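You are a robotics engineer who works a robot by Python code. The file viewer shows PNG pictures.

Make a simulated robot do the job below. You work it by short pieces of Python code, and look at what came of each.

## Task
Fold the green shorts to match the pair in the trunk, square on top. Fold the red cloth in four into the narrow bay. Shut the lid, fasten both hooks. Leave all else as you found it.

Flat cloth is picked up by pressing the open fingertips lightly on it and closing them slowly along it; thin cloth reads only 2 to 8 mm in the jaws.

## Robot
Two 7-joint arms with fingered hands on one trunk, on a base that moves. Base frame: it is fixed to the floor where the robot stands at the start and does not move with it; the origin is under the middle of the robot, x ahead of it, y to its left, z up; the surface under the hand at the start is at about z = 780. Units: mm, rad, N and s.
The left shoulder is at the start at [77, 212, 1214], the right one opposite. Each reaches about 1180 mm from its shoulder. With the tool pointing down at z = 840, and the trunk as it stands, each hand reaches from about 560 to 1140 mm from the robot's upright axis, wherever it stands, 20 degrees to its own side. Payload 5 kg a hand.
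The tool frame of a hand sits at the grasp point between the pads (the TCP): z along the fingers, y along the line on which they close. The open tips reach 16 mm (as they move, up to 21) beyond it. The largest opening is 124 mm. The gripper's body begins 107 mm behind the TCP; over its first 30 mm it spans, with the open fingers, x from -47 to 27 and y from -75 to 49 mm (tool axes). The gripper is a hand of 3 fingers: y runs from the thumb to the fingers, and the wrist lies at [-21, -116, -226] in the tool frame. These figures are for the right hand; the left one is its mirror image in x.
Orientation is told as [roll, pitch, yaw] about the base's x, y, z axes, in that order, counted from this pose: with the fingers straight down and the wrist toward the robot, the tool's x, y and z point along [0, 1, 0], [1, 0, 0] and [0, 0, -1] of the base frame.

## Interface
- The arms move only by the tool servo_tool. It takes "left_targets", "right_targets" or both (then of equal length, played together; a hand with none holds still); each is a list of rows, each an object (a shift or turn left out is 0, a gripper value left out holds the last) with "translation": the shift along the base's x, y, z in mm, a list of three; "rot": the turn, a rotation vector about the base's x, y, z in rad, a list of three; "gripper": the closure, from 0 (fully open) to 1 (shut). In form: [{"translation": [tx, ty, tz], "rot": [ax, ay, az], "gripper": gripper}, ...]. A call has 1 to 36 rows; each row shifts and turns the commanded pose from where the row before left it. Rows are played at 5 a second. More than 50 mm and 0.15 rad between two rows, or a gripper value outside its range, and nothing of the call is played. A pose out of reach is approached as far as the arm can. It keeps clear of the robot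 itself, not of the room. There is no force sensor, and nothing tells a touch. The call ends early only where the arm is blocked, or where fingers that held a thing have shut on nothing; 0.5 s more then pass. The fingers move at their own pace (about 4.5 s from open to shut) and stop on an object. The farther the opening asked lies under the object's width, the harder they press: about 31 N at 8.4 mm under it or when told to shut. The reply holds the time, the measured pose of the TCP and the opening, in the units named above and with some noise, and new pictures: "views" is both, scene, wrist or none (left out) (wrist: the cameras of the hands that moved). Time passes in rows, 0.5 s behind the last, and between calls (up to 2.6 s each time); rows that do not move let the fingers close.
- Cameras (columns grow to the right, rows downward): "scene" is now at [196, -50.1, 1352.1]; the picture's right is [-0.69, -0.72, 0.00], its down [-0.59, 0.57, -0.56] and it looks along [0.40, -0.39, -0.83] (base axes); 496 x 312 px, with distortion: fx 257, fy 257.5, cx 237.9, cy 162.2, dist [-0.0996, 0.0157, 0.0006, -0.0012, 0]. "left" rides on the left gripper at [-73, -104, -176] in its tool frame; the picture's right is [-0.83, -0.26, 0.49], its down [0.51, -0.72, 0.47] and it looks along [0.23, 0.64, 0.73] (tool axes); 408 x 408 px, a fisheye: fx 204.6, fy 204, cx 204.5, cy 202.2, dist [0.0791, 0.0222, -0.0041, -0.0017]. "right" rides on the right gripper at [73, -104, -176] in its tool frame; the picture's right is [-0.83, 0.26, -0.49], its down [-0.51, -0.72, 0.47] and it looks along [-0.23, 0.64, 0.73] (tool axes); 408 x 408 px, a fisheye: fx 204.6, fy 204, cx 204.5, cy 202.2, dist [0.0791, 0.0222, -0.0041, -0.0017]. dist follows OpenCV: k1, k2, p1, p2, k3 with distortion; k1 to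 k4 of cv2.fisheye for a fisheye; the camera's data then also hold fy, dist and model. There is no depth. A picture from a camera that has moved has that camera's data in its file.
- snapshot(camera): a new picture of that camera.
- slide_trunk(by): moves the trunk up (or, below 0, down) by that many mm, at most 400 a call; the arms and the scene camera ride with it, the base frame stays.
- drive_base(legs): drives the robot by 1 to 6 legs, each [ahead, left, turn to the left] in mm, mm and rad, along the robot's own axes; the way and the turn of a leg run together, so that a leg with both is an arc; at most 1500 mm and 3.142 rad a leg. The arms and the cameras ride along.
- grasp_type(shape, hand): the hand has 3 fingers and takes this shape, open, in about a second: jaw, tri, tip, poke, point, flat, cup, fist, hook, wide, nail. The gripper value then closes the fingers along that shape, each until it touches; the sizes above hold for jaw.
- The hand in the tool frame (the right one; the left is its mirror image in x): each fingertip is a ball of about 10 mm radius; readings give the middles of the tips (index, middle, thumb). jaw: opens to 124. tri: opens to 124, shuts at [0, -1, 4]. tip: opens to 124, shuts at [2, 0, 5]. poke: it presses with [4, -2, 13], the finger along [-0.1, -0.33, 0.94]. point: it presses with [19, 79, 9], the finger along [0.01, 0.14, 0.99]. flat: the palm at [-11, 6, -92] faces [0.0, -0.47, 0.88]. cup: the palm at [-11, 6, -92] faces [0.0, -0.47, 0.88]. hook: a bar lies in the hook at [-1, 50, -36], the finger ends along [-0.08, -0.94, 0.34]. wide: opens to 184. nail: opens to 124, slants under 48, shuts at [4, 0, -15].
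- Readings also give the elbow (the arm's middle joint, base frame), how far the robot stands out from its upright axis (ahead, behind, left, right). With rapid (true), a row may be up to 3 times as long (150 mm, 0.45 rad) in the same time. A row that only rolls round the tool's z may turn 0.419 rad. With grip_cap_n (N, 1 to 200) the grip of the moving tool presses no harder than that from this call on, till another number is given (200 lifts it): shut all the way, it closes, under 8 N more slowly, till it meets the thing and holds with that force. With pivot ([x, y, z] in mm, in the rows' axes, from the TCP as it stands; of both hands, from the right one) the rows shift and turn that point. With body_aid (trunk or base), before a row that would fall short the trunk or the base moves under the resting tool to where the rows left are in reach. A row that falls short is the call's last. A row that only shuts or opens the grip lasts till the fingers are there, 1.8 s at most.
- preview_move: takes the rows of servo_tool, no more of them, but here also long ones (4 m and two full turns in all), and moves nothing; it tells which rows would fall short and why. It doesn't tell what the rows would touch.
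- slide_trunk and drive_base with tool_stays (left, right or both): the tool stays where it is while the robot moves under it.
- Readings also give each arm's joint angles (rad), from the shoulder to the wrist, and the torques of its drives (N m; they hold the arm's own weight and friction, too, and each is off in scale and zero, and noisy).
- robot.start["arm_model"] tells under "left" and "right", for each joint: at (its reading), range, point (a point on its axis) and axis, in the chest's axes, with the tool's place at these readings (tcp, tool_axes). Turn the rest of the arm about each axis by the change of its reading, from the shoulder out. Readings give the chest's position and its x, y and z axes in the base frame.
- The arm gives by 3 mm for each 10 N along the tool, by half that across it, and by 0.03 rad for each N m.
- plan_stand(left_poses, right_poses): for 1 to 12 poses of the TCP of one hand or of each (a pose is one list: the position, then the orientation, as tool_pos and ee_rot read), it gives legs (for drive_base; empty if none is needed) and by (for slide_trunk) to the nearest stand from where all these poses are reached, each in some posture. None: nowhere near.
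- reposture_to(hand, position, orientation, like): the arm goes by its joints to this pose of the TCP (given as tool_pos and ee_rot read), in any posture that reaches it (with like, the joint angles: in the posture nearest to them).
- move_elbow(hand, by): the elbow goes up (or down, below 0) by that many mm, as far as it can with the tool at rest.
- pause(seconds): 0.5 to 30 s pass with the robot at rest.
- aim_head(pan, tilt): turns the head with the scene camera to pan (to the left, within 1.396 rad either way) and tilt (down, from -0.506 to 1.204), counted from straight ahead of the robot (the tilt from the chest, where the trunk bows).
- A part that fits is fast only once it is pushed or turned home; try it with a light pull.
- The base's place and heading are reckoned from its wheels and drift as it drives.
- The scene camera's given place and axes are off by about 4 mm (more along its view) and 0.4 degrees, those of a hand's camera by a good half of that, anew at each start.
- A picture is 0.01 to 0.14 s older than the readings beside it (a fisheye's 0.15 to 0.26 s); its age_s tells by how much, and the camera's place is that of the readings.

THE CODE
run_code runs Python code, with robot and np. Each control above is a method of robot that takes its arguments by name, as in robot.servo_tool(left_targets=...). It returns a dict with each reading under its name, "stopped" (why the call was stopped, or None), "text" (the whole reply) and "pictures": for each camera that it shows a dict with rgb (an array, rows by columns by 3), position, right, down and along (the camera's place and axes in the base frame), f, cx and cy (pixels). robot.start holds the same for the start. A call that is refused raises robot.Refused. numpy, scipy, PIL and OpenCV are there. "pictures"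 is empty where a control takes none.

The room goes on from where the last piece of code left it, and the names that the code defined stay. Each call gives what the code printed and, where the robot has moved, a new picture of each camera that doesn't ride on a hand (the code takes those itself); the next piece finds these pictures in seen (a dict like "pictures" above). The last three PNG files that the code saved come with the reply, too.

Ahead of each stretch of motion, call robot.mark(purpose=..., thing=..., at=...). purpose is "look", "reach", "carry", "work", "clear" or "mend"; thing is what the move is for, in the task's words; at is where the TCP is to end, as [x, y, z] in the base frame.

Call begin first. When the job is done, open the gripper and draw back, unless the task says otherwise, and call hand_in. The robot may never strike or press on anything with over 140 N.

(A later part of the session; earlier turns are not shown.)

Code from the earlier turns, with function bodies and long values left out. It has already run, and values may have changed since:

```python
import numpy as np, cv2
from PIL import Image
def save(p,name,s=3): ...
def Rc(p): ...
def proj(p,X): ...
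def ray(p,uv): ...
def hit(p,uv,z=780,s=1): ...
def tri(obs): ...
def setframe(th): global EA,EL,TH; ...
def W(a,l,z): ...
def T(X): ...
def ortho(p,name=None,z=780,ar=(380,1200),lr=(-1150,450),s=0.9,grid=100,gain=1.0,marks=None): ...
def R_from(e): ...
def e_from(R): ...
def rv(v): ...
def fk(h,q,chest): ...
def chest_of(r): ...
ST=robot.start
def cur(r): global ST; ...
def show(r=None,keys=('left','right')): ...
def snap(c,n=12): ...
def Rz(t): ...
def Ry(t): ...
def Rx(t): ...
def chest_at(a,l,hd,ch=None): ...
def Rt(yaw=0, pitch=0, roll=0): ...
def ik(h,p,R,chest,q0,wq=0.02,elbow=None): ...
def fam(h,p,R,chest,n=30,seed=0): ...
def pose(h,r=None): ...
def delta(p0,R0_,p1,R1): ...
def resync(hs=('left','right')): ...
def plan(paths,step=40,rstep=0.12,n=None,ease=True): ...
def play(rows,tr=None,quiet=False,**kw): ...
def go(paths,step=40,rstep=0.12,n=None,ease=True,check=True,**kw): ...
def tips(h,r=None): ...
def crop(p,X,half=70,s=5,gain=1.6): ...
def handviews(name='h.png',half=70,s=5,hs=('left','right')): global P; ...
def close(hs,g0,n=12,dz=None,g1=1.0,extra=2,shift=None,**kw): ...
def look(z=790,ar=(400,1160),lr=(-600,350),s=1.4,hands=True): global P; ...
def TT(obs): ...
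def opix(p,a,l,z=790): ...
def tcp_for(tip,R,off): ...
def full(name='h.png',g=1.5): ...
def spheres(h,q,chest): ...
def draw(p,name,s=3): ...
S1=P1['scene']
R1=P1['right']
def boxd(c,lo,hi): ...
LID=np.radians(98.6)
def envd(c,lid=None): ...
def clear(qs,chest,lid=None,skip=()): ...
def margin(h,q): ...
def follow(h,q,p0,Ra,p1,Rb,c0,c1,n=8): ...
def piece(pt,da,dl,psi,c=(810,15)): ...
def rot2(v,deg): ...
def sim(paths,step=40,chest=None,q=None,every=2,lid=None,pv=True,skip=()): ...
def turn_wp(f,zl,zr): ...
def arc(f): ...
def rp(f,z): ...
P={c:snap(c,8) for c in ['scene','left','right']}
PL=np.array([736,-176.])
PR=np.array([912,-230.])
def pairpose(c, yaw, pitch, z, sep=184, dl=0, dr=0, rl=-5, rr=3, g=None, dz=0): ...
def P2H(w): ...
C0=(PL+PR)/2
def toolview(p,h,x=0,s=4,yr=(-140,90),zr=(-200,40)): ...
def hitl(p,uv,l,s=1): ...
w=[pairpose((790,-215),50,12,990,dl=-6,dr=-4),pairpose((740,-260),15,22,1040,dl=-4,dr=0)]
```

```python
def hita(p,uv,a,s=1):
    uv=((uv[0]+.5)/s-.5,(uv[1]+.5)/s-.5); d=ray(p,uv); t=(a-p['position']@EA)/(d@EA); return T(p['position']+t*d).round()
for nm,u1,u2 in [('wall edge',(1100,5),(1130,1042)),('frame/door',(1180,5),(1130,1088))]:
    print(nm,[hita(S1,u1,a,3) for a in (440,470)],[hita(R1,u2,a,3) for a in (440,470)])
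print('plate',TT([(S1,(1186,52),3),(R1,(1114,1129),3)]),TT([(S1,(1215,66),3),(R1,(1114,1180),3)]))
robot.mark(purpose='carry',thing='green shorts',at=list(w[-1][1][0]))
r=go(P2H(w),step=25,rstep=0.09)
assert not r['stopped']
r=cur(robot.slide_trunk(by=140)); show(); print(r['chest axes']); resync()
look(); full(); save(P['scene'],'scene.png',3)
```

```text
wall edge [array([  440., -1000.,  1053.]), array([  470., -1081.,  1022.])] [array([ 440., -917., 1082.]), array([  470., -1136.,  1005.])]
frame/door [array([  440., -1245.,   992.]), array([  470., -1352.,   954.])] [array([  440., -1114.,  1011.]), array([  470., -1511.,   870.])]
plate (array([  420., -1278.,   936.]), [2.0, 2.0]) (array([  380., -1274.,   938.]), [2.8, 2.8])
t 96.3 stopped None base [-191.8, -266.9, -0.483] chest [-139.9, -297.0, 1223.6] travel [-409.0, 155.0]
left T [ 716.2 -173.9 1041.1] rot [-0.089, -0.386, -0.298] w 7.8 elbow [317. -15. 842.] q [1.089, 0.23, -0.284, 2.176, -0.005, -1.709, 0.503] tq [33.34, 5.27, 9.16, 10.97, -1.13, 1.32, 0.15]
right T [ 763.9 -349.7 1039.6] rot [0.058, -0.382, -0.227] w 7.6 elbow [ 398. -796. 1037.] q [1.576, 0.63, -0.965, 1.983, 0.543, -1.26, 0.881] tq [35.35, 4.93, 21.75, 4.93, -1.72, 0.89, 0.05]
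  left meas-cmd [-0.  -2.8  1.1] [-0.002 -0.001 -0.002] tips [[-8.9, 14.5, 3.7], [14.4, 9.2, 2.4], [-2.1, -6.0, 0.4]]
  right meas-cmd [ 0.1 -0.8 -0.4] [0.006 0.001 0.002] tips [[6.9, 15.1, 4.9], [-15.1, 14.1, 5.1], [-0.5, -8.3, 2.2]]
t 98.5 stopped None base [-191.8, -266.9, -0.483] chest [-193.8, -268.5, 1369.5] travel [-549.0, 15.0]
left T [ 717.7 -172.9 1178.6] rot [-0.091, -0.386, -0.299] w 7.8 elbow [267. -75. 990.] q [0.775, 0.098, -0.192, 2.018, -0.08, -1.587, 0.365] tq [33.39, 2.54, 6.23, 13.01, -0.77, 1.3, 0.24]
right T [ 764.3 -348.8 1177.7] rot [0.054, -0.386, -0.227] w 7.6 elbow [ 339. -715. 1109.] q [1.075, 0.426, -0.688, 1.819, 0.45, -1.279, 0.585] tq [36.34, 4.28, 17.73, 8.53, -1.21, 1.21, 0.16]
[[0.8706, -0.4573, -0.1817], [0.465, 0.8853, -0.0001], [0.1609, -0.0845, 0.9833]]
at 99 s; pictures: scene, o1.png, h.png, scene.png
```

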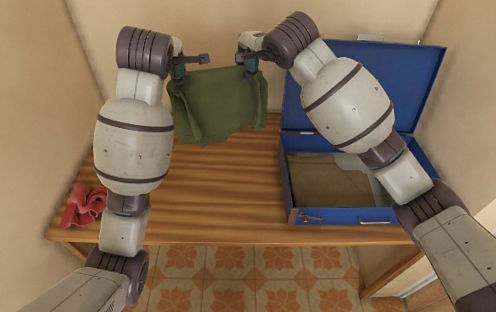

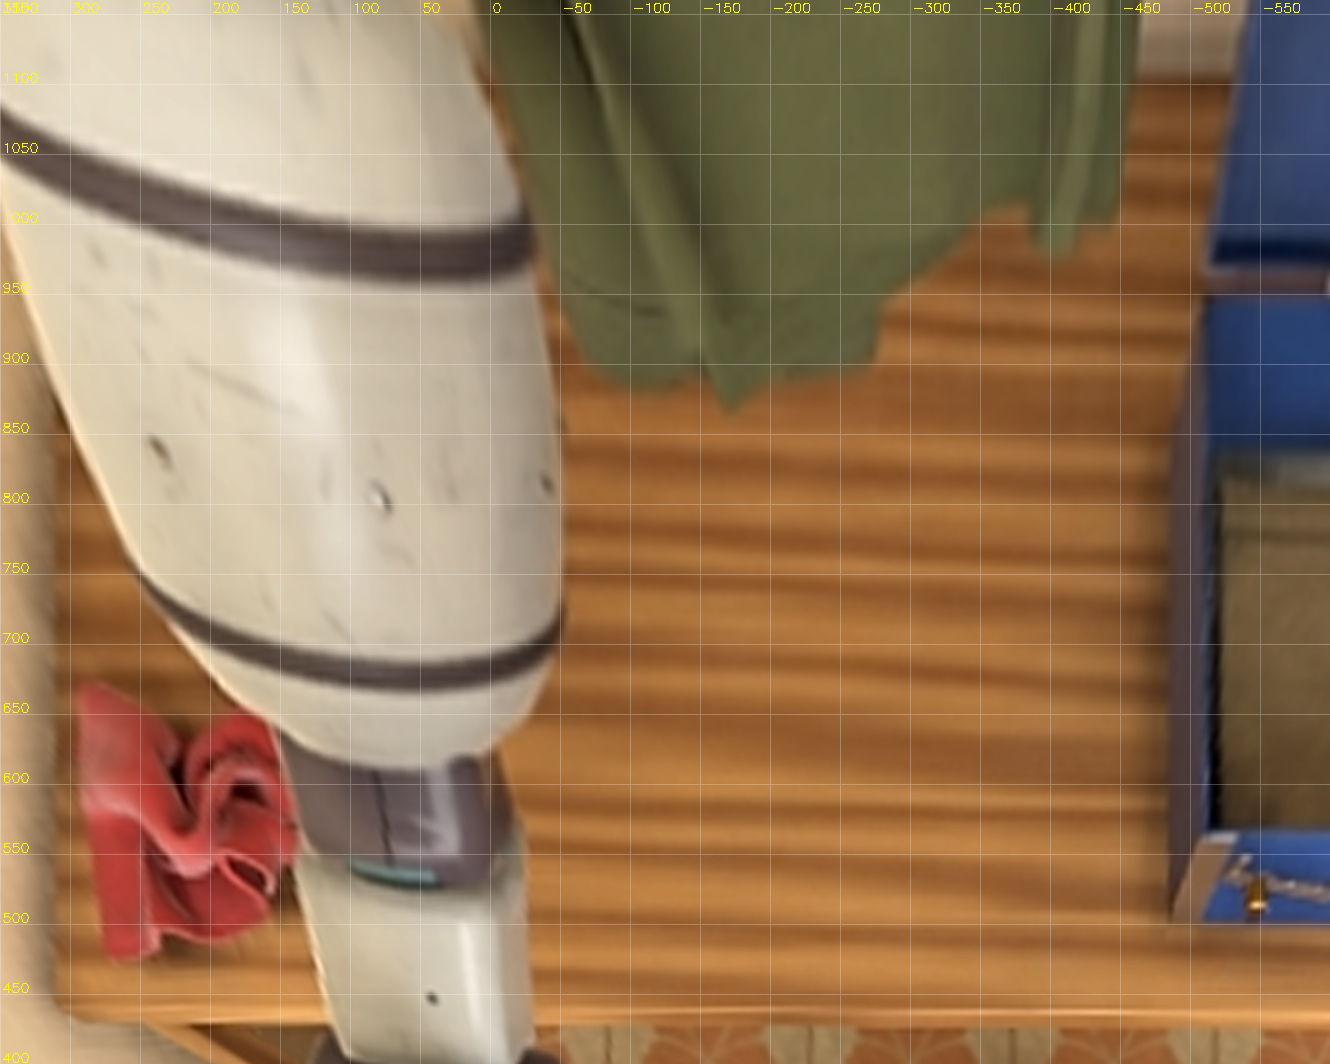

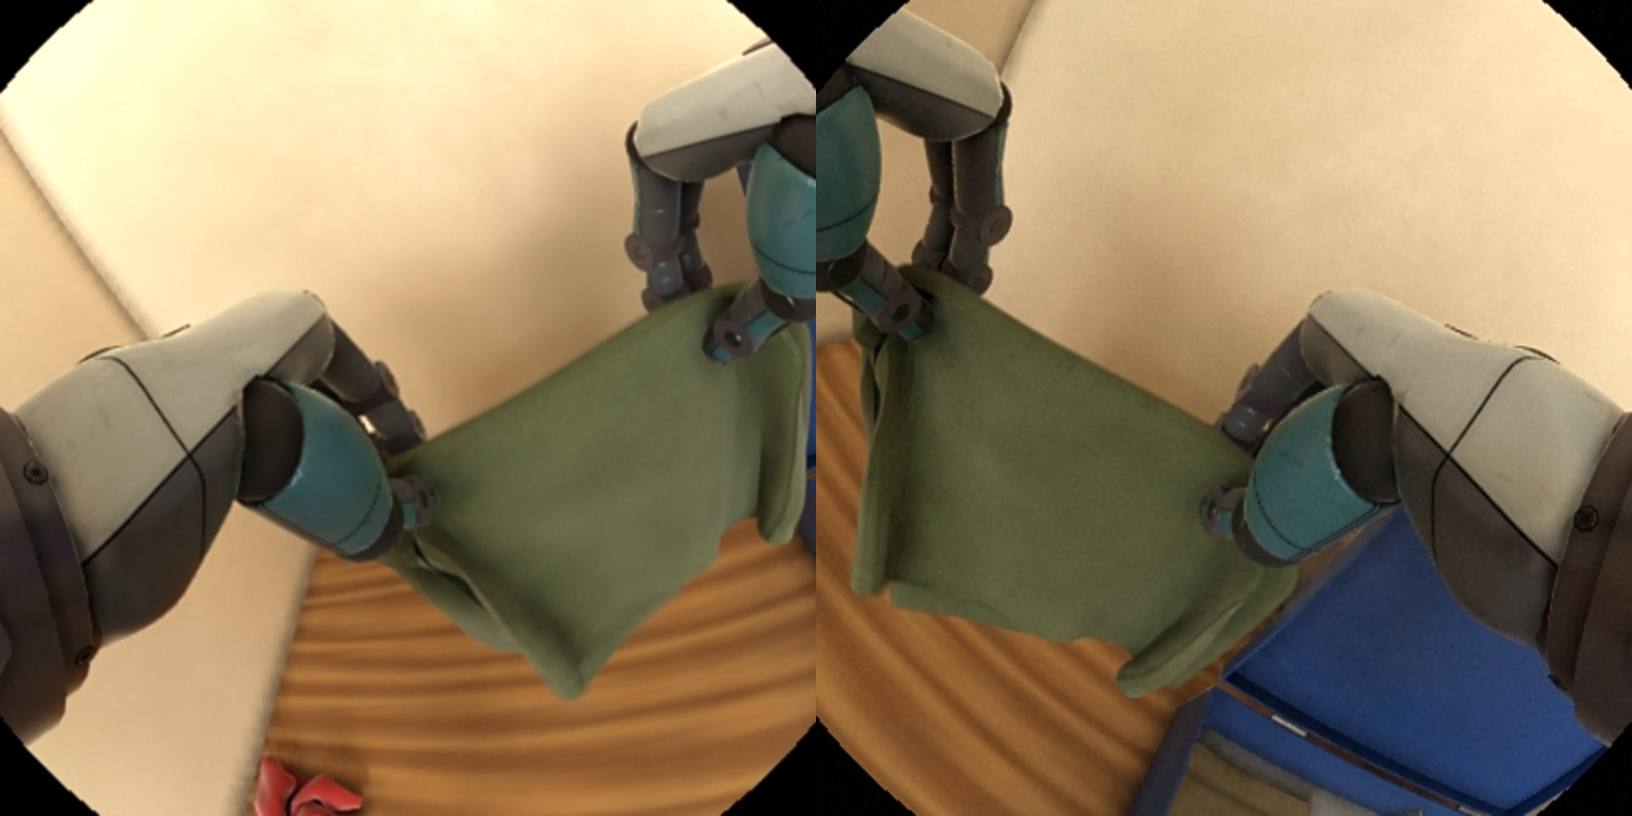

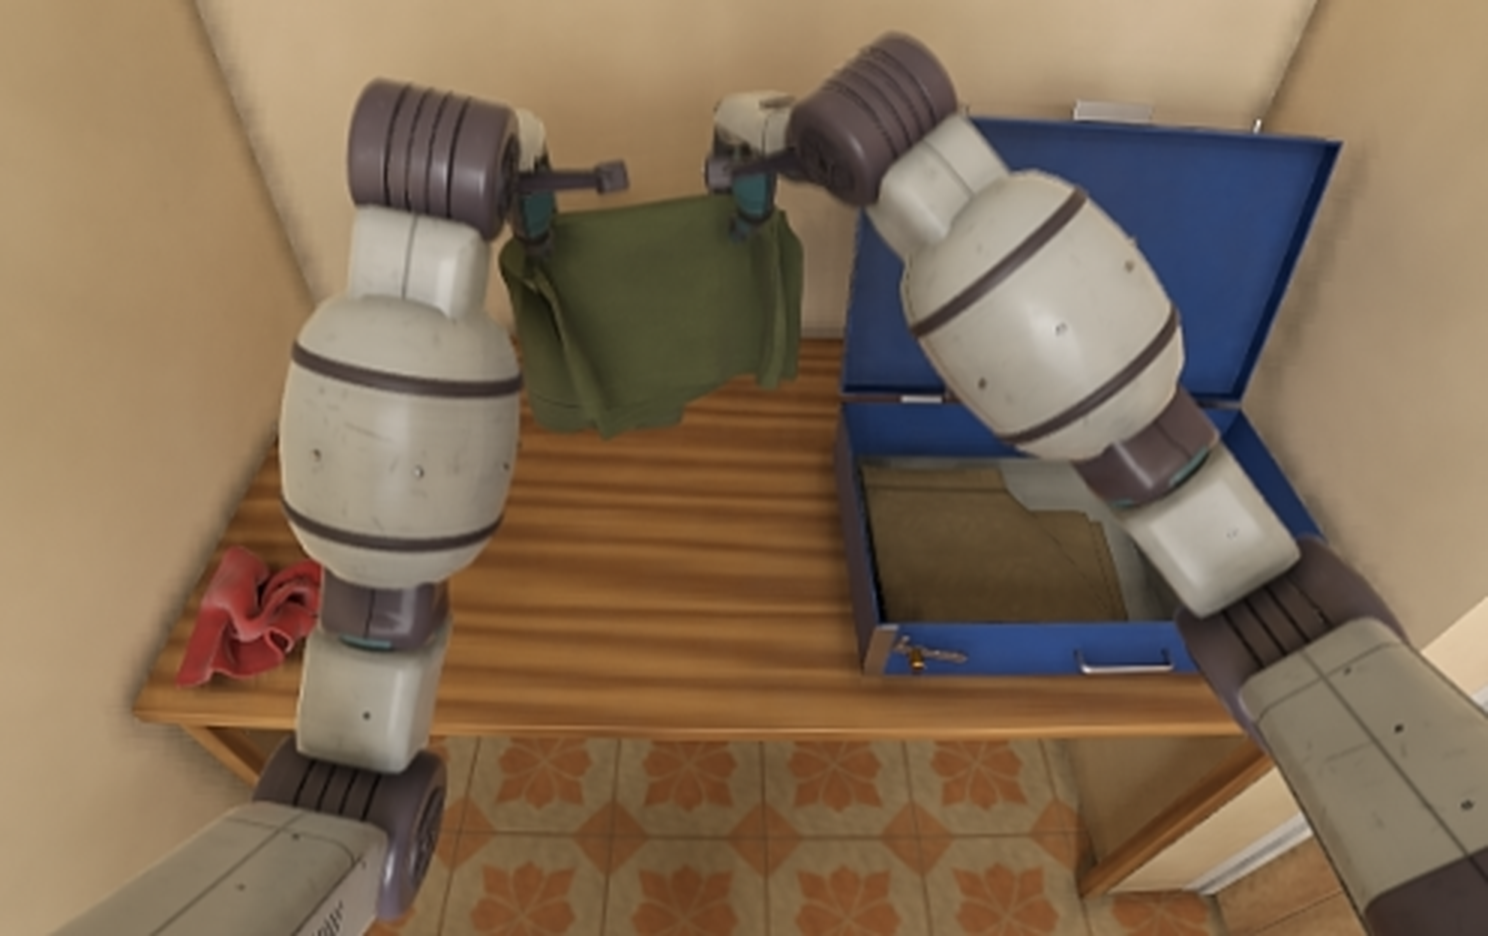

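```python
def envd(c,lid=None):
    t=T(c); d={}
    d['lwall']=315-t[1]; d['rwall']=boxd(t,(450,-1400,0),(1200,-1038,2500)); d['door']=t[1]+1275; d['handle']=boxd(t,(250,-1280,900),(425,-1210,1030)); d['back']=1110-t[0]
    d['table']=boxd(t,(435,-1040,730),(1110,320,782))
    d['tl']=boxd(t,(500,-490,780),(835,-483,888)); d['tf']=boxd(t,(498,-1015,780),(506,-483,888)); d['tb']=boxd(t,(828,-1015,780),(835,-483,888)); d['tr']=boxd(t,(500,-1017,780),(835,-1010,888))
    ang=LID if lid is None else lid
    v=t-np.array([843,0,888]); u=np.array([-np.cos(ang),0,np.sin(ang)]); n=np.array([np.sin(ang),0,np.cos(ang)])
    d['lid']=boxd(np.array([v@u,t[1],v@n]),(0,-1015,0),(338,-483,25))
    return d
def qnow(): return {h:np.array(ST[h+'_joint angles']) for h in ['left','right']}
ch=chest_of(ST); print(clear(qnow(),(ch[0]-EL*300,ch[1])))
robot.mark(purpose='carry',thing='green shorts',at=list(W(775,-746,1090)))
r=cur(robot.drive_base(legs=[[0,-300,0]])); show(); resync()
w=[pairpose((755,-630),4,20,1165,dl=-2,dr=1),pairpose((770,-654),0,15,1100,dl=-1,dr=1)]
qs=sim(P2H(w),pv=False)
r=go(P2H(w),step=22,rstep=0.08)
P={c:snap(c,8) for c in ['scene','left','right']}; full(); save(P['scene'],'scene.png',3)
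```

```text
{'left': (145, 'hd-lid'), 'right': (39, 'fa-rwall'), 'arms': (38, 'hd-hd')}
t 102.5 stopped None base [-333.0, -535.5, -0.481] chest [-334.6, -530.9, 1369.6] travel [-549.0, 15.0]
left T [ 715.8 -468.8 1180.2] rot [-0.093, -0.384, -0.295] w 7.8 elbow [ 268. -373.  991.] q [0.777, 0.098, -0.192, 2.018, -0.079, -1.592, 0.365] tq [36.04, 3.24, 7.06, 12.62, -0.75, 1.49, 0.19]
right T [ 763.8 -645.  1178.7] rot [0.051, -0.387, -0.224] w 7.6 elbow [  340. -1013.  1109.] q [1.075, 0.428, -0.688, 1.817, 0.45, -1.279, 0.585] tq [38.95, 4.16, 18.46, 8.31, -1.6, 1.34, 0.16]
1  l [ 741 -524 1172] e0 m(0.46, 6) el[ 286 -382 1005] r [ 760 -708 1171] e0 m(0.65, 4) el[  323 -1042  1107] [(116, 'hd-lid'), (31, 'fa-rwall'), (37, 'hd-hd')]
3  l [ 765 -559 1122] e0 m(0.47, 2) el[ 289 -390 1007] r [ 769 -743 1123] e0 m(0.65, 6) el[  312 -1054  1102] [(80, 'hd-lid'), (18, 'fa-rwall'), (32, 'hd-hd')]
4  l [ 770 -562 1100] e0 m(0.47, 2) el[ 285 -389 1003] r [ 770 -746 1100] e0 m(0.66, 6) el[  307 -1054  1096] [(69, 'hd-lid'), (19, 'fa-rwall'), (32, 'hd-hd')]
t 104.8 stopped None base [-333.2, -535.8, -0.481] chest [-335.1, -531.6, 1369.6] travel [-549.0, 15.0]
left T [ 770.1 -563.9 1100.9] rot [-0.086, -0.265, -0.506] w 7.8 elbow [ 299. -322. 1028.] q [0.883, 0.223, -0.459, 1.758, 0.182, -1.431, 0.513] tq [39.72, 4.66, 12.28, 13.68, -1.22, 1.29, 0.14]
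right T [ 770.  -747.  1099.7] rot [0.054, -0.26, -0.475] w 7.3 elbow [  305. -1046.  1087.] q [0.981, 0.499, -0.648, 1.785, 0.367, -1.361, 0.703] tq [36.88, 7.98, 18.96, 10.26, -1.74, 0.89, 0.05]
  left meas-cmd [ 0.1 -1.9  0.9] [-0.    -0.003  0.   ] tips [[-8.9, 14.5, 3.7], [14.4, 9.2, 2.4], [-2.1, -6.0, 0.4]]
  right meas-cmd [ 0.  -1.  -0.3] [ 0.002  0.001 -0.003] tips [[7.8, 14.4, 4.8], [-15.1, 14.1, 5.1], [-1.5, -9.3, 2.3]]
at 105 s; pictures: scene, h.png, scene.png
```

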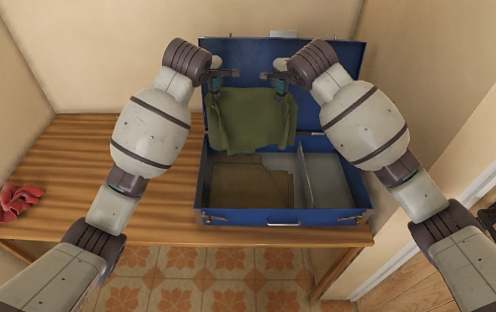

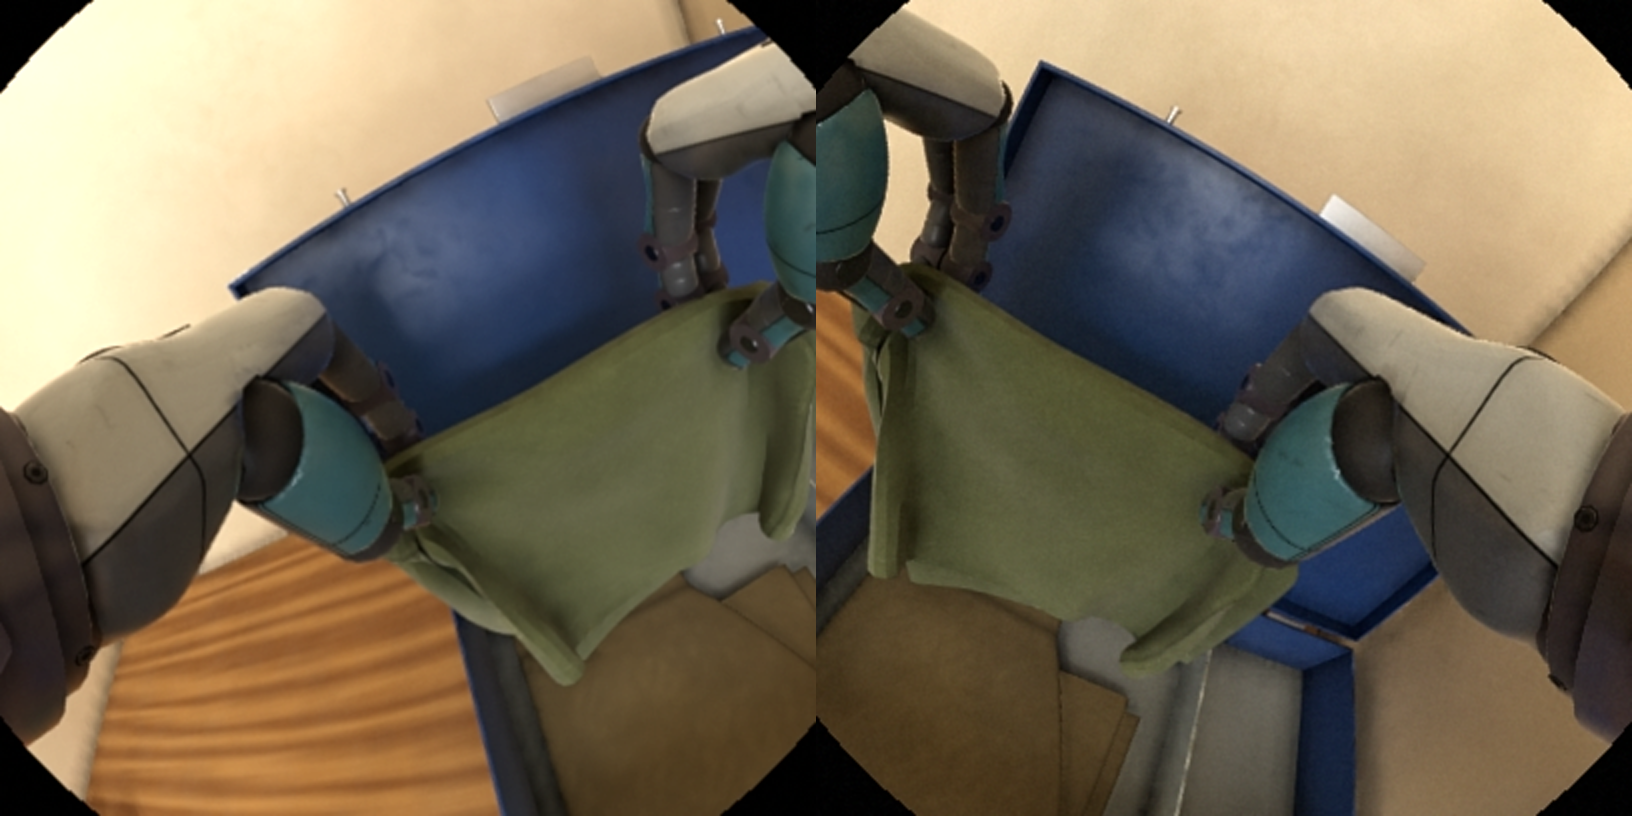

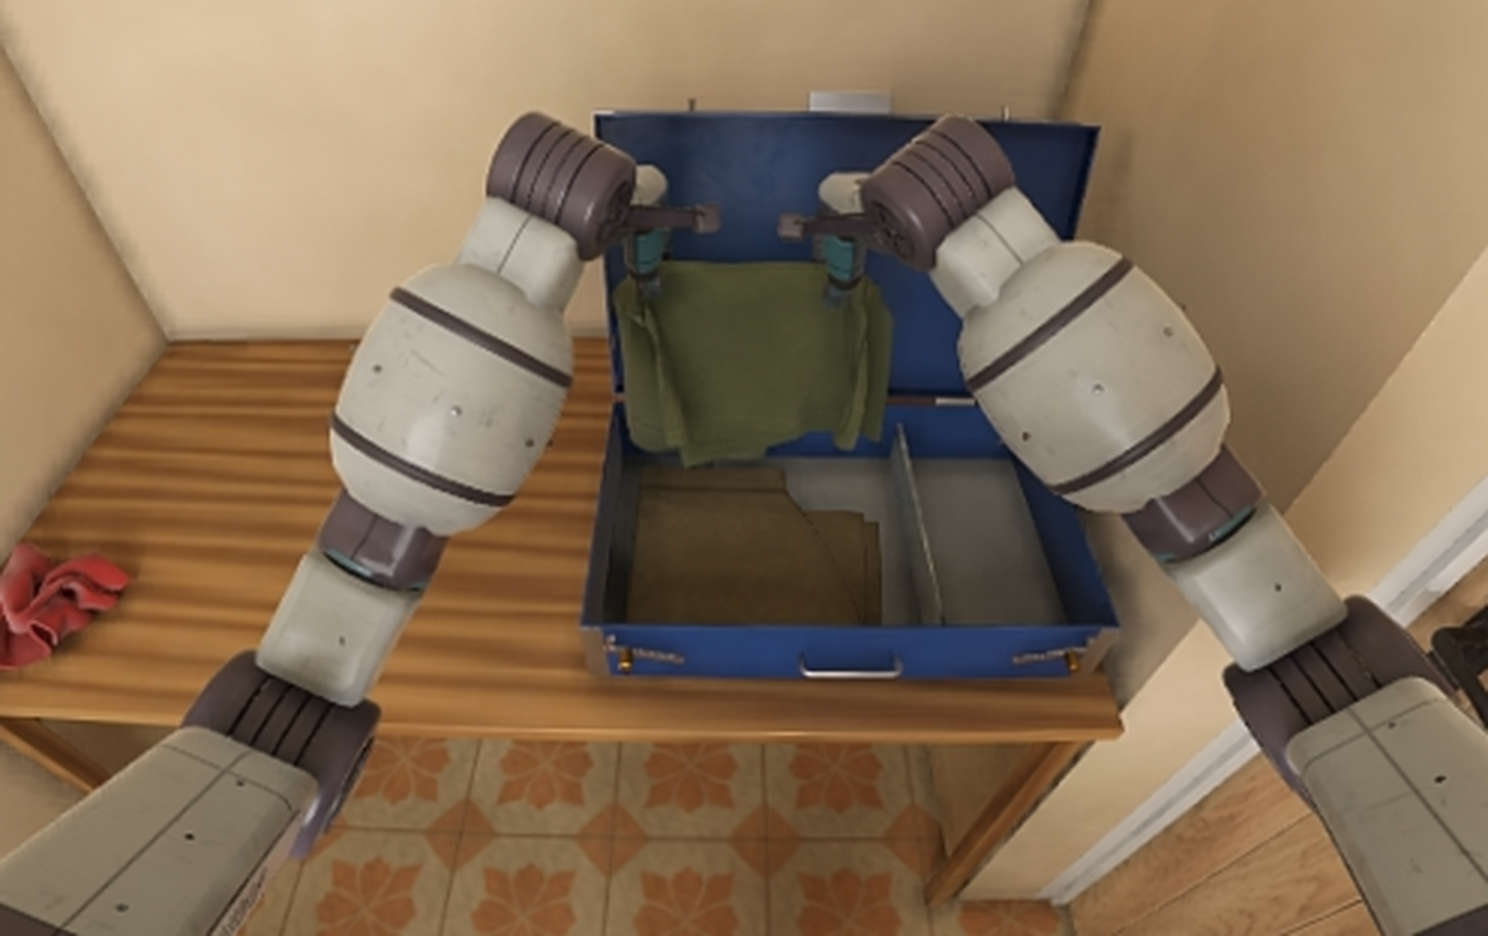

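```python
S3=P['scene'];L3=P['left'];R3=P['right']; P3=dict(P)
print('tan waist right',TT([(S3,(783,468),3),(R3,(1060-816,620),2)]))
print('tan hem up',TT([(S3,(864,512),3),(R3,(1124-816,693),2),(L3,(781,564),2)]))
print('tan hem low',TT([(S3,(878,521),3),(R3,(1139-816,716),2),(L3,(807,566),2)]))
print('tan cross',TT([(S3,(804,510),3),(R3,(1060-816,672),2),(L3,(722,600),2)]))
print('leg inner corner',TT([(S3,(690,464),3),(R3,(878-816,577),2),(L3,(570,684),2)]))
print('leg outer corner',TT([(S3,(843,448),3),(R3,(1128-816,672),2),(L3,(776,538),2)]))
print('waist r',[hita(S3,(766,455),a,3) for a in (770,790,810)],'waist l',[hita(S3,(633,445),a,3) for a in (770,790,810)])
print('pinL',TT([(S3,(692,102),3),(R3,(1177-816,110),2),(L3,(341,191),2)]),'tab',TT([(S3,(810,91),3),(R3,(1333-816,195),2),(L3,(487,101),2)]),TT([(S3,(891,93),3),(R3,(1425-816,262),2),(L3,(591,57),2)]),'lid TL',TT([(S3,(595,112),3),(R3,(1041-816,61),2),(L3,(229,288),2)]))
ortho(S3,'o1.png',z=810,ar=(440,900),lr=(-1080,-440),s=2,grid=50,gain=1.6)
```

```text
tan waist right (array([ 764., -711.,  840.]), [4.0, 4.0])
tan hem up (array([ 728., -810.,  799.]), [1.1, 5.0, 4.0])
tan hem low (array([ 710., -828.,  804.]), [2.5, 3.6, 3.6])
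tan cross (array([ 725., -737.,  806.]), [3.4, 1.3, 2.7])
leg inner corner (array([ 694., -586.,  923.]), [8.6, 7.7, 1.5])
leg outer corner (array([ 716., -770.,  923.]), [2.1, 2.7, 1.5])
waist r [array([ 770., -685.,  857.]), array([ 790., -687.,  837.]), array([ 810., -688.,  817.])] waist l [array([ 770., -520.,  873.]), array([ 790., -517.,  854.]), array([ 810., -514.,  835.])]
pinL (array([ 929., -602., 1228.]), [6.1, 2.6, 5.7]) tab (array([ 931., -725., 1236.]), [5.5, 1.4, 5.1]) (array([ 920., -808., 1237.]), [5.8, 1.1, 6.8]) lid TL (array([ 931., -493., 1216.]), [1.6, 3.7, 4.8])
at 105 s; pictures: o1.png
```

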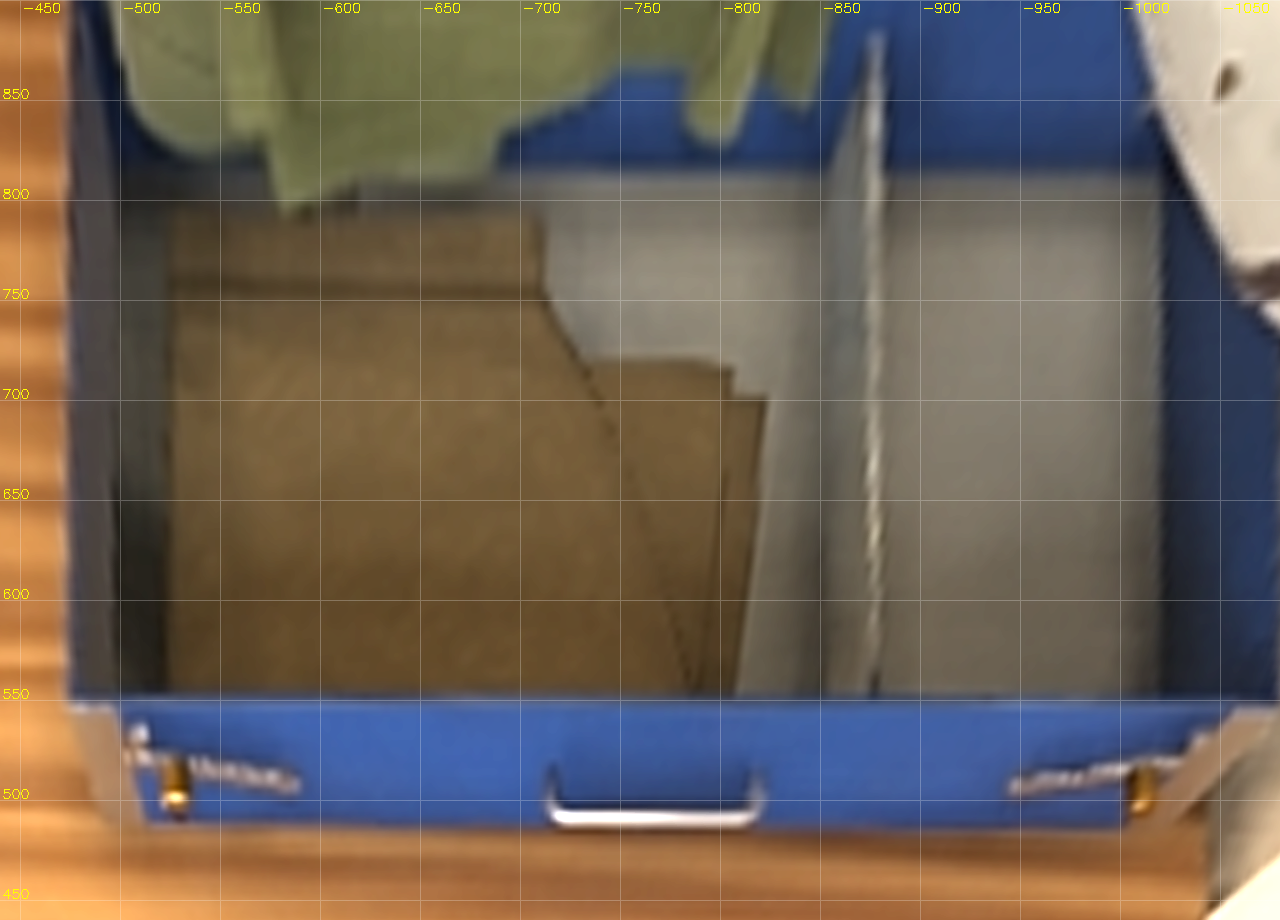

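```python
LC=-660
w=[pairpose((a,LC),0,p,z,dl=0,dr=0) for a,z,p in [(792,1072,12),(765,1045,6),(725,1005,0),(680,962,0),(630,908,3),(580,852,6)]]
qs=sim(P2H(w),step=25,pv=False)
q=qnow(); ch=chest_of(ST)
q['right'],e,pts=ik('right',*pose('right'),ch,q['right'],wq=0.0001,elbow=W(300,-960,1010)); print(q['right'].round(2),T(pts[3]).round(),e)
qs=sim(P2H(w),step=25,pv=False,q=q)
```

```text
1  l [ 792 -568 1073] e0 m(0.59, 2) el[ 307 -340 1031] r [ 792 -752 1073] e0 m(0.67, 6) el[  312 -1032  1086] [(40, 'hd-lid'), (27, 'fa-rwall'), (27, 'hd-hd')]
3  l [ 761 -568 1041] e0 m(0.52, 6) el[ 302 -320 1031] r [ 761 -752 1041] e0 m(0.6, 6) el[  306 -1045  1087] [(57, 'hd-lid'), (21, 'fa-rwall'), (27, 'hd-hd')]
5  l [ 729 -568 1009] e0 m(0.47, 6) el[ 290 -300 1026] r [ 729 -752 1009] e0 m(0.56, 6) el[  295 -1058  1084] [(79, 'hd-lid'), (18, 'fa-rwall'), (27, 'hd-hd')]
7  l [ 696 -568  977] e0 m(0.48, 6) el[ 264 -282 1010] r [ 696 -752  977] e0 m(0.57, 6) el[  268 -1068  1064] [(106, 'hd-lid'), (32, 'fa-rwall'), (27, 'hd-hd')]
9  l [ 664 -568  945] e0 m(0.53, 6) el[ 235 -260  996] r [ 664 -752  945] e0 m(0.61, 6) el[  241 -1088  1055] [(113, 'hd-tl'), (43, 'fa-rwall'), (27, 'hd-hd')]
11  l [ 633 -568  911] e0 m(0.6, 6) el[ 204 -237  985] r [ 633 -752  911] e0 m(0.58, 4) el[  213 -1107  1047] [(85, 'hd-tl'), (43, 'el-handle'), (27, 'hd-hd')]
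13  l [ 603 -568  878] e0 m(0.57, 4) el[ 174 -217  978] r [ 603 -752  878] e0 m(0.54, 4) el[  186 -1122  1042] [(62, 'hd-tl'), (41, 'el-handle'), (27, 'hd-hd')]
15  l [ 580 -568  852] e0 m(0.55, 4) el[ 152 -203  975] r [ 580 -752  852] e0 m(0.51, 4) el[  167 -1132  1039] [(27, 'hd-tf'), (27, 'hd-tf'), (27, 'hd-hd')]
[ 0.98  0.5  -0.65  1.79  0.37 -1.36  0.7 ] [  306. -1046.  1087.] 0.00020444293527368426
1  l [ 792 -568 1073] e0 m(0.59, 2) el[ 307 -340 1031] r [ 792 -752 1073] e0 m(0.66, 6) el[  312 -1032  1085] [(40, 'hd-lid'), (28, 'fa-rwall'), (27, 'hd-hd')]
3  l [ 761 -568 1041] e0 m(0.52, 6) el[ 302 -320 1031] r [ 761 -752 1041] e0 m(0.6, 6) el[  306 -1044  1087] [(57, 'hd-lid'), (21, 'fa-rwall'), (27, 'hd-hd')]
5  l [ 729 -568 1009] e0 m(0.47, 6) el[ 290 -300 1026] r [ 729 -752 1009] e0 m(0.56, 6) el[  295 -1057  1083] [(79, 'hd-lid'), (18, 'fa-rwall'), (27, 'hd-hd')]
7  l [ 696 -568  977] e0 m(0.48, 6) el[ 264 -282 1010] r [ 696 -752  977] e0 m(0.58, 6) el[  270 -1072  1069] [(106, 'hd-lid'), (29, 'fa-rwall'), (27, 'hd-hd')]
9  l [ 664 -568  945] e0 m(0.53, 6) el[ 235 -260  996] r [ 664 -752  945] e0 m(0.62, 6) el[  243 -1092  1060] [(113, 'hd-tl'), (40, 'fa-rwall'), (27, 'hd-hd')]
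11  l [ 633 -568  911] e0 m(0.6, 6) el[ 204 -237  985] r [ 633 -752  911] e0 m(0.58, 4) el[  215 -1110  1052] [(85, 'hd-tl'), (40, 'el-handle'), (27, 'hd-hd')]
13  l [ 603 -568  878] e0 m(0.57, 4) el[ 174 -217  978] r [ 603 -752  878] e0 m(0.54, 4) el[  189 -1125  1047] [(62, 'hd-tl'), (38, 'el-handle'), (27, 'hd-hd')]
15  l [ 580 -568  852] e0 m(0.55, 4) el[ 152 -203  975] r [ 580 -752  852] e0 m(0.51, 4) el[  170 -1135  1043] [(27, 'hd-tf'), (27, 'hd-tf'), (27, 'hd-hd')]
at 105 s; pictures: none, as the robot has not moved
```

```python
r=cur(robot.move_elbow(hand='right',by=-55)); show(keys=['right']); print(clear(qnow(),chest_of(ST)))
resync(['right'])
w=[pairpose((a,LC),0,p,z,dl=0,dr=0,rl=-5,rr=4) for a,z,p in [(792,1072,12),(765,1045,6),(725,1008,0),(685,972,0)]]
robot.mark(purpose='carry',thing='green shorts',at=list(W(580,LC-92,852)))
r=go(P2H(w),step=16,rstep=0.06)
print(clear(qnow(),chest_of(ST)))
P={c:snap(c,8) for c in ['scene','left','right']}; full(); save(P['scene'],'scene.png',3)
```

```text
t 110.2 stopped None base [-333.2, -535.8, -0.481] chest [-335.5, -532.4, 1369.3] travel [-549.0, 15.0]
right T [ 770.1 -747.7 1099.6] rot [0.049, -0.264, -0.473] w 7.3 elbow [ 263. -656. 1028.] q [0.812, -0.407, 0.264, 1.787, -0.26, -1.419, -0.312] tq [34.49, -5.74, -3.11, 13.28, -0.13, 1.78, 0.15]
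{'left': (70, 'hd-lid'), 'right': (70, 'hd-lid'), 'arms': (30, 'hd-hd')}
t 113.3 stopped None base [-333.2, -535.8, -0.481] chest [-335.5, -532.0, 1369.3] travel [-549.0, 15.0]
left T [ 685.  -569.2  972.2] rot [-0.089, -0.002, -0.491] w 7.8 elbow [ 245. -309.  986.] q [0.74, 0.255, -0.504, 1.792, 0.243, -1.548, 0.585] tq [35.8, 2.96, 11.89, 14.67, -0.64, 0.76, 0.08]
right T [ 684.7 -751.4  972.4] rot [0.066, -0.003, -0.49] w 7.3 elbow [ 218. -924.  961.] q [0.648, 0.202, -0.279, 1.827, 0.185, -1.578, 0.365] tq [30.97, 3.74, 11.3, 14.03, -0.54, 1.02, 0.11]
  left meas-cmd [ 0.  -1.2  0.2] [-0.002 -0.001 -0.002] tips [[-8.9, 14.5, 3.7], [14.4, 9.2, 2.4], [-2.1, -6.0, 0.4]]
  right meas-cmd [-0.3  0.6  0.4] [-0.005 -0.001 -0.001] tips [[7.7, 14.0, 4.0], [-15.1, 14.1, 5.1], [-1.6, -9.9, 2.0]]
{'left': (116, 'hd-lid'), 'right': (116, 'hd-lid'), 'arms': (28, 'hd-hd')}
at 114 s; pictures: scene, h.png, scene.png
```

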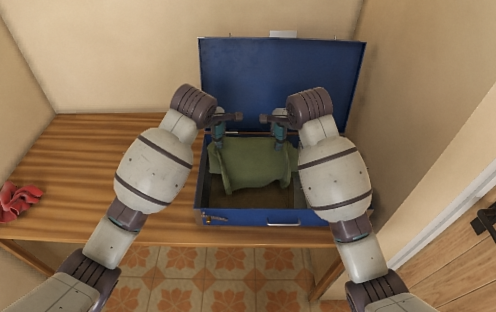

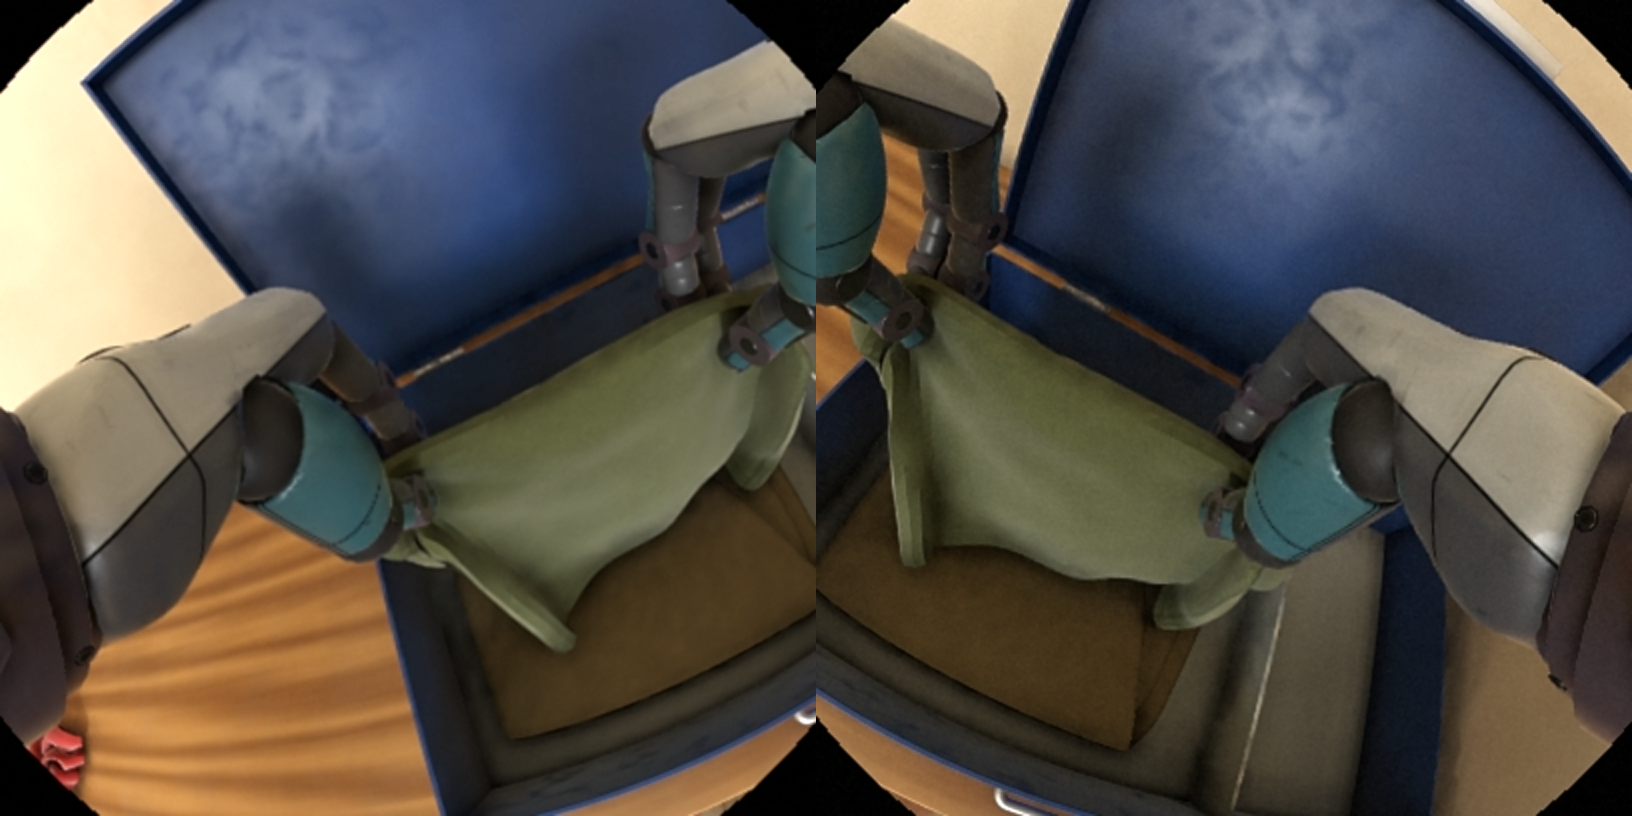

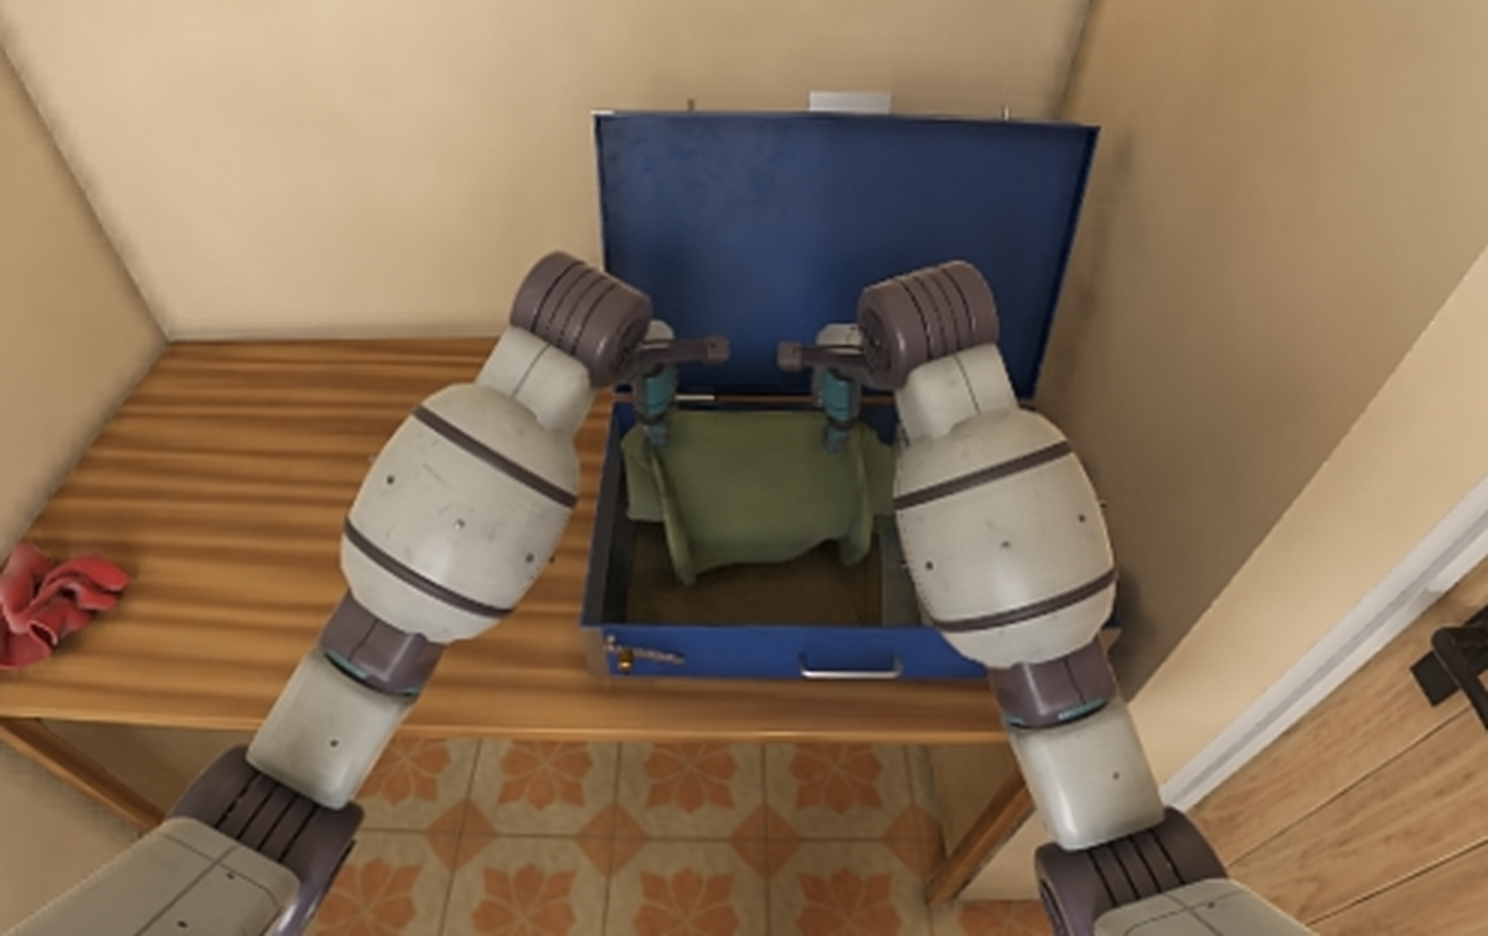

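```python
S4=P['scene'];L4=P['left'];R4=P['right']
print('inner',TT([(S4,(688,583),3),(L4,(566,650),2),(R4,(100,566),2)]))
print('outer',TT([(S4,(850,563),3),(L4,(748,487),2),(R4,(346,627),2)]))
a=ortho(L4,None,z=822,ar=(520,800),lr=(-850,-490),s=2,grid=50,gain=2.2);b=ortho(R4,None,z=822,ar=(520,800),lr=(-850,-490),s=2,grid=50,gain=2.2);c=ortho(S4,None,z=822,ar=(520,800),lr=(-850,-490),s=2,grid=50,gain=2)
Image.fromarray(np.vstack([np.hstack([a,b]),np.hstack([c,c*0])])).save('o1.png')
```

```text
inner (array([ 591., -598.,  830.]), [5.5, 3.0, 4.2])
outer (array([ 632., -782.,  818.]), [2.3, 1.9, 4.1])
at 114 s; pictures: o1.png
```

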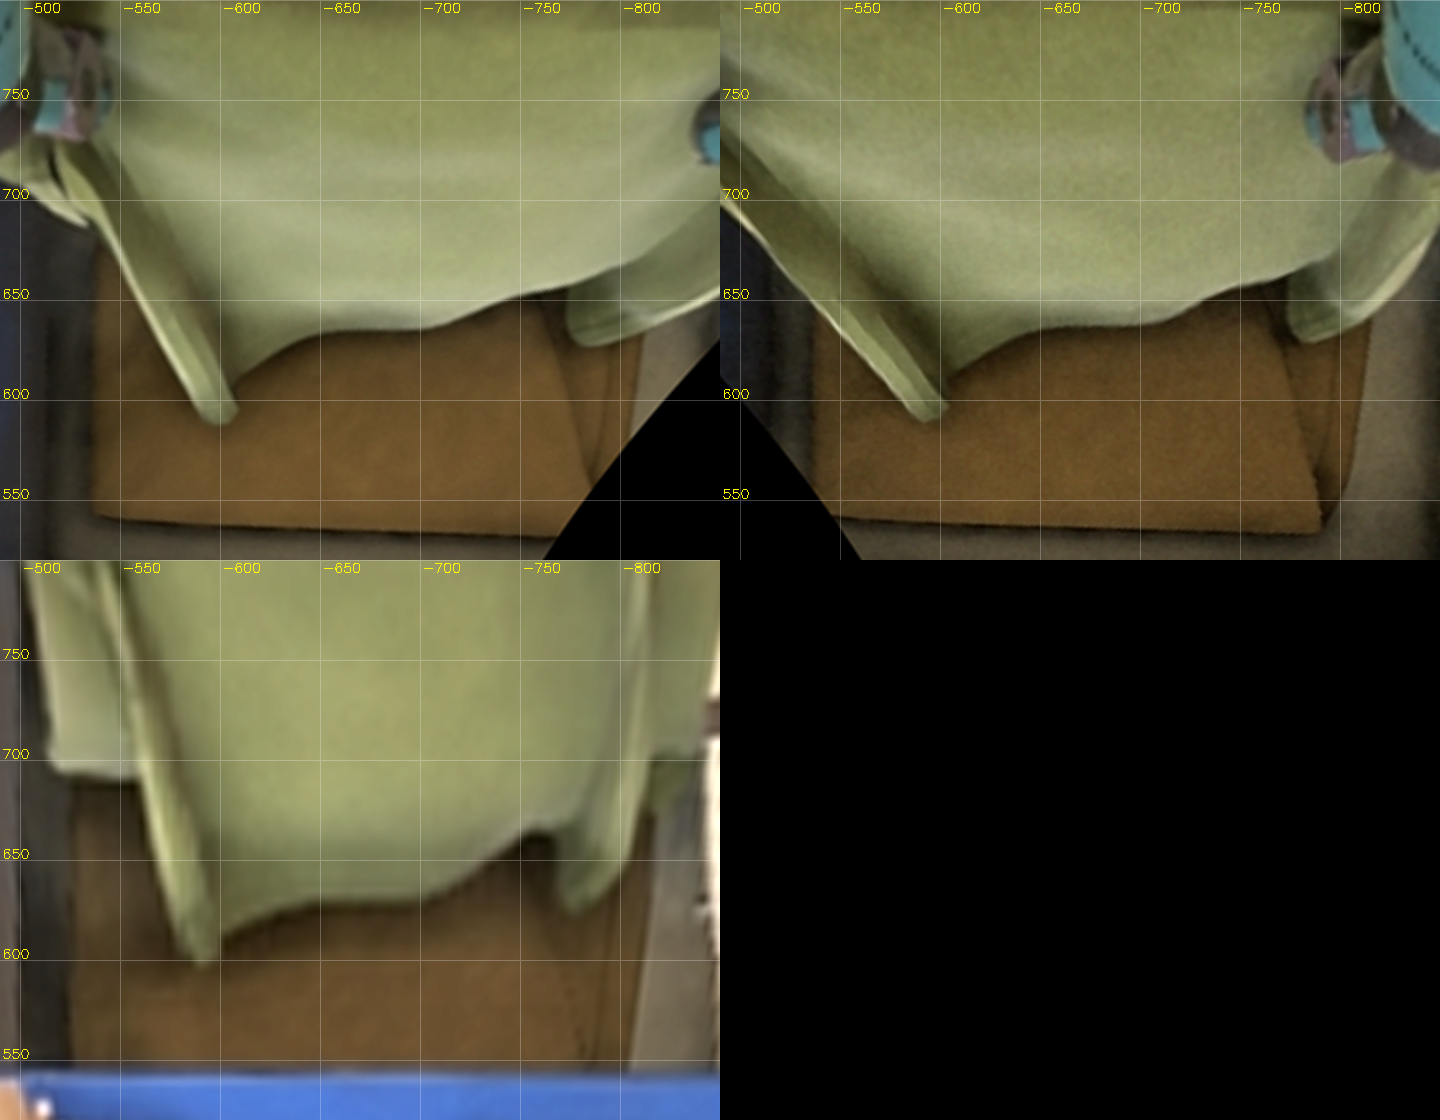

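```python
w=[pairpose((a,LC),0,p,z,dl=0,dr=0,rl=-5,rr=4) for a,z,p in [(720,1012,12),(765,1040,26),(802,1040,38)]]
qs=sim(P2H(w),step=25,pv=False)
robot.mark(purpose='mend',thing='green shorts',at=list(w[-1][1][0]))
r=go(P2H(w),step=20,rstep=0.09)
def three(z=822,ar=(520,860),lr=(-850,-490),s=2):
    global P
    P={c:snap(c,8) for c in ['scene','left','right']}; full(); 
    Image.fromarray(np.clip(P['scene']['rgb'][90:240,170:330]*1.4,0,255).astype(np.uint8)).resize((160*7,150*7),Image.BICUBIC).save('scene.png')
three()
```

```text
1  l [ 709 -568 1002] e0 m(0.56, 6) el[ 245 -306  987] r [ 709 -752 1002] e0 m(0.54, 6) el[ 217 -921  960] [(107, 'hd-lid'), (107, 'hd-lid'), (30, 'hd-hd')]
3  l [ 749 -568 1035] e0 m(0.67, 2) el[ 244 -303  987] r [ 749 -752 1035] e0 m(0.58, 2) el[ 213 -915  957] [(89, 'hd-lid'), (89, 'hd-lid'), (30, 'hd-hd')]
5  l [ 791 -568 1040] e0 m(0.7, 2) el[ 236 -292  985] r [ 791 -752 1040] e0 m(0.59, 2) el[ 201 -919  950] [(64, 'hd-lid'), (64, 'hd-lid'), (30, 'hd-hd')]
6  l [ 802 -568 1040] e0 m(0.7, 2) el[ 235 -290  985] r [ 802 -752 1040] e0 m(0.6, 2) el[ 198 -921  949] [(58, 'hd-lid'), (58, 'hd-lid'), (30, 'hd-hd')]
t 116.2 stopped None base [-333.2, -535.8, -0.481] chest [-335.6, -531.6, 1369.8] travel [-549.0, 15.0]
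left T [ 801.7 -569.4 1040.2] rot [-0.087, -0.66, -0.487] w 7.0 elbow [ 227. -313.  974.] q [0.691, 0.25, -0.513, 1.731, -0.176, -0.895, 0.688] tq [35.77, 3.01, 12.06, 16.12, -1.34, 1.39, 0.24]
right T [ 801.3 -751.1 1040.1] rot [0.065, -0.656, -0.484] w 7.3 elbow [ 201. -929.  953.] q [0.606, 0.218, -0.302, 1.768, -0.066, -0.859, 0.44] tq [30.57, 2.73, 11.93, 16.06, -1.09, 1.95, 0.25]
  left meas-cmd [-0.3 -1.4  0.2] [0.002 0.003 0.002] tips [[-6.1, 14.4, 4.4], [16.1, 10.2, 2.6], [-0.3, -5.4, 0.6]]
  right meas-cmd [-0.7  0.9  0.1] [0.    0.008 0.002] tips [[8.3, 14.7, 4.7], [-15.9, 16.4, 6.0], [-2.7, -8.6, 1.8]]
at 117 s; pictures: scene, h.png, scene.png
```

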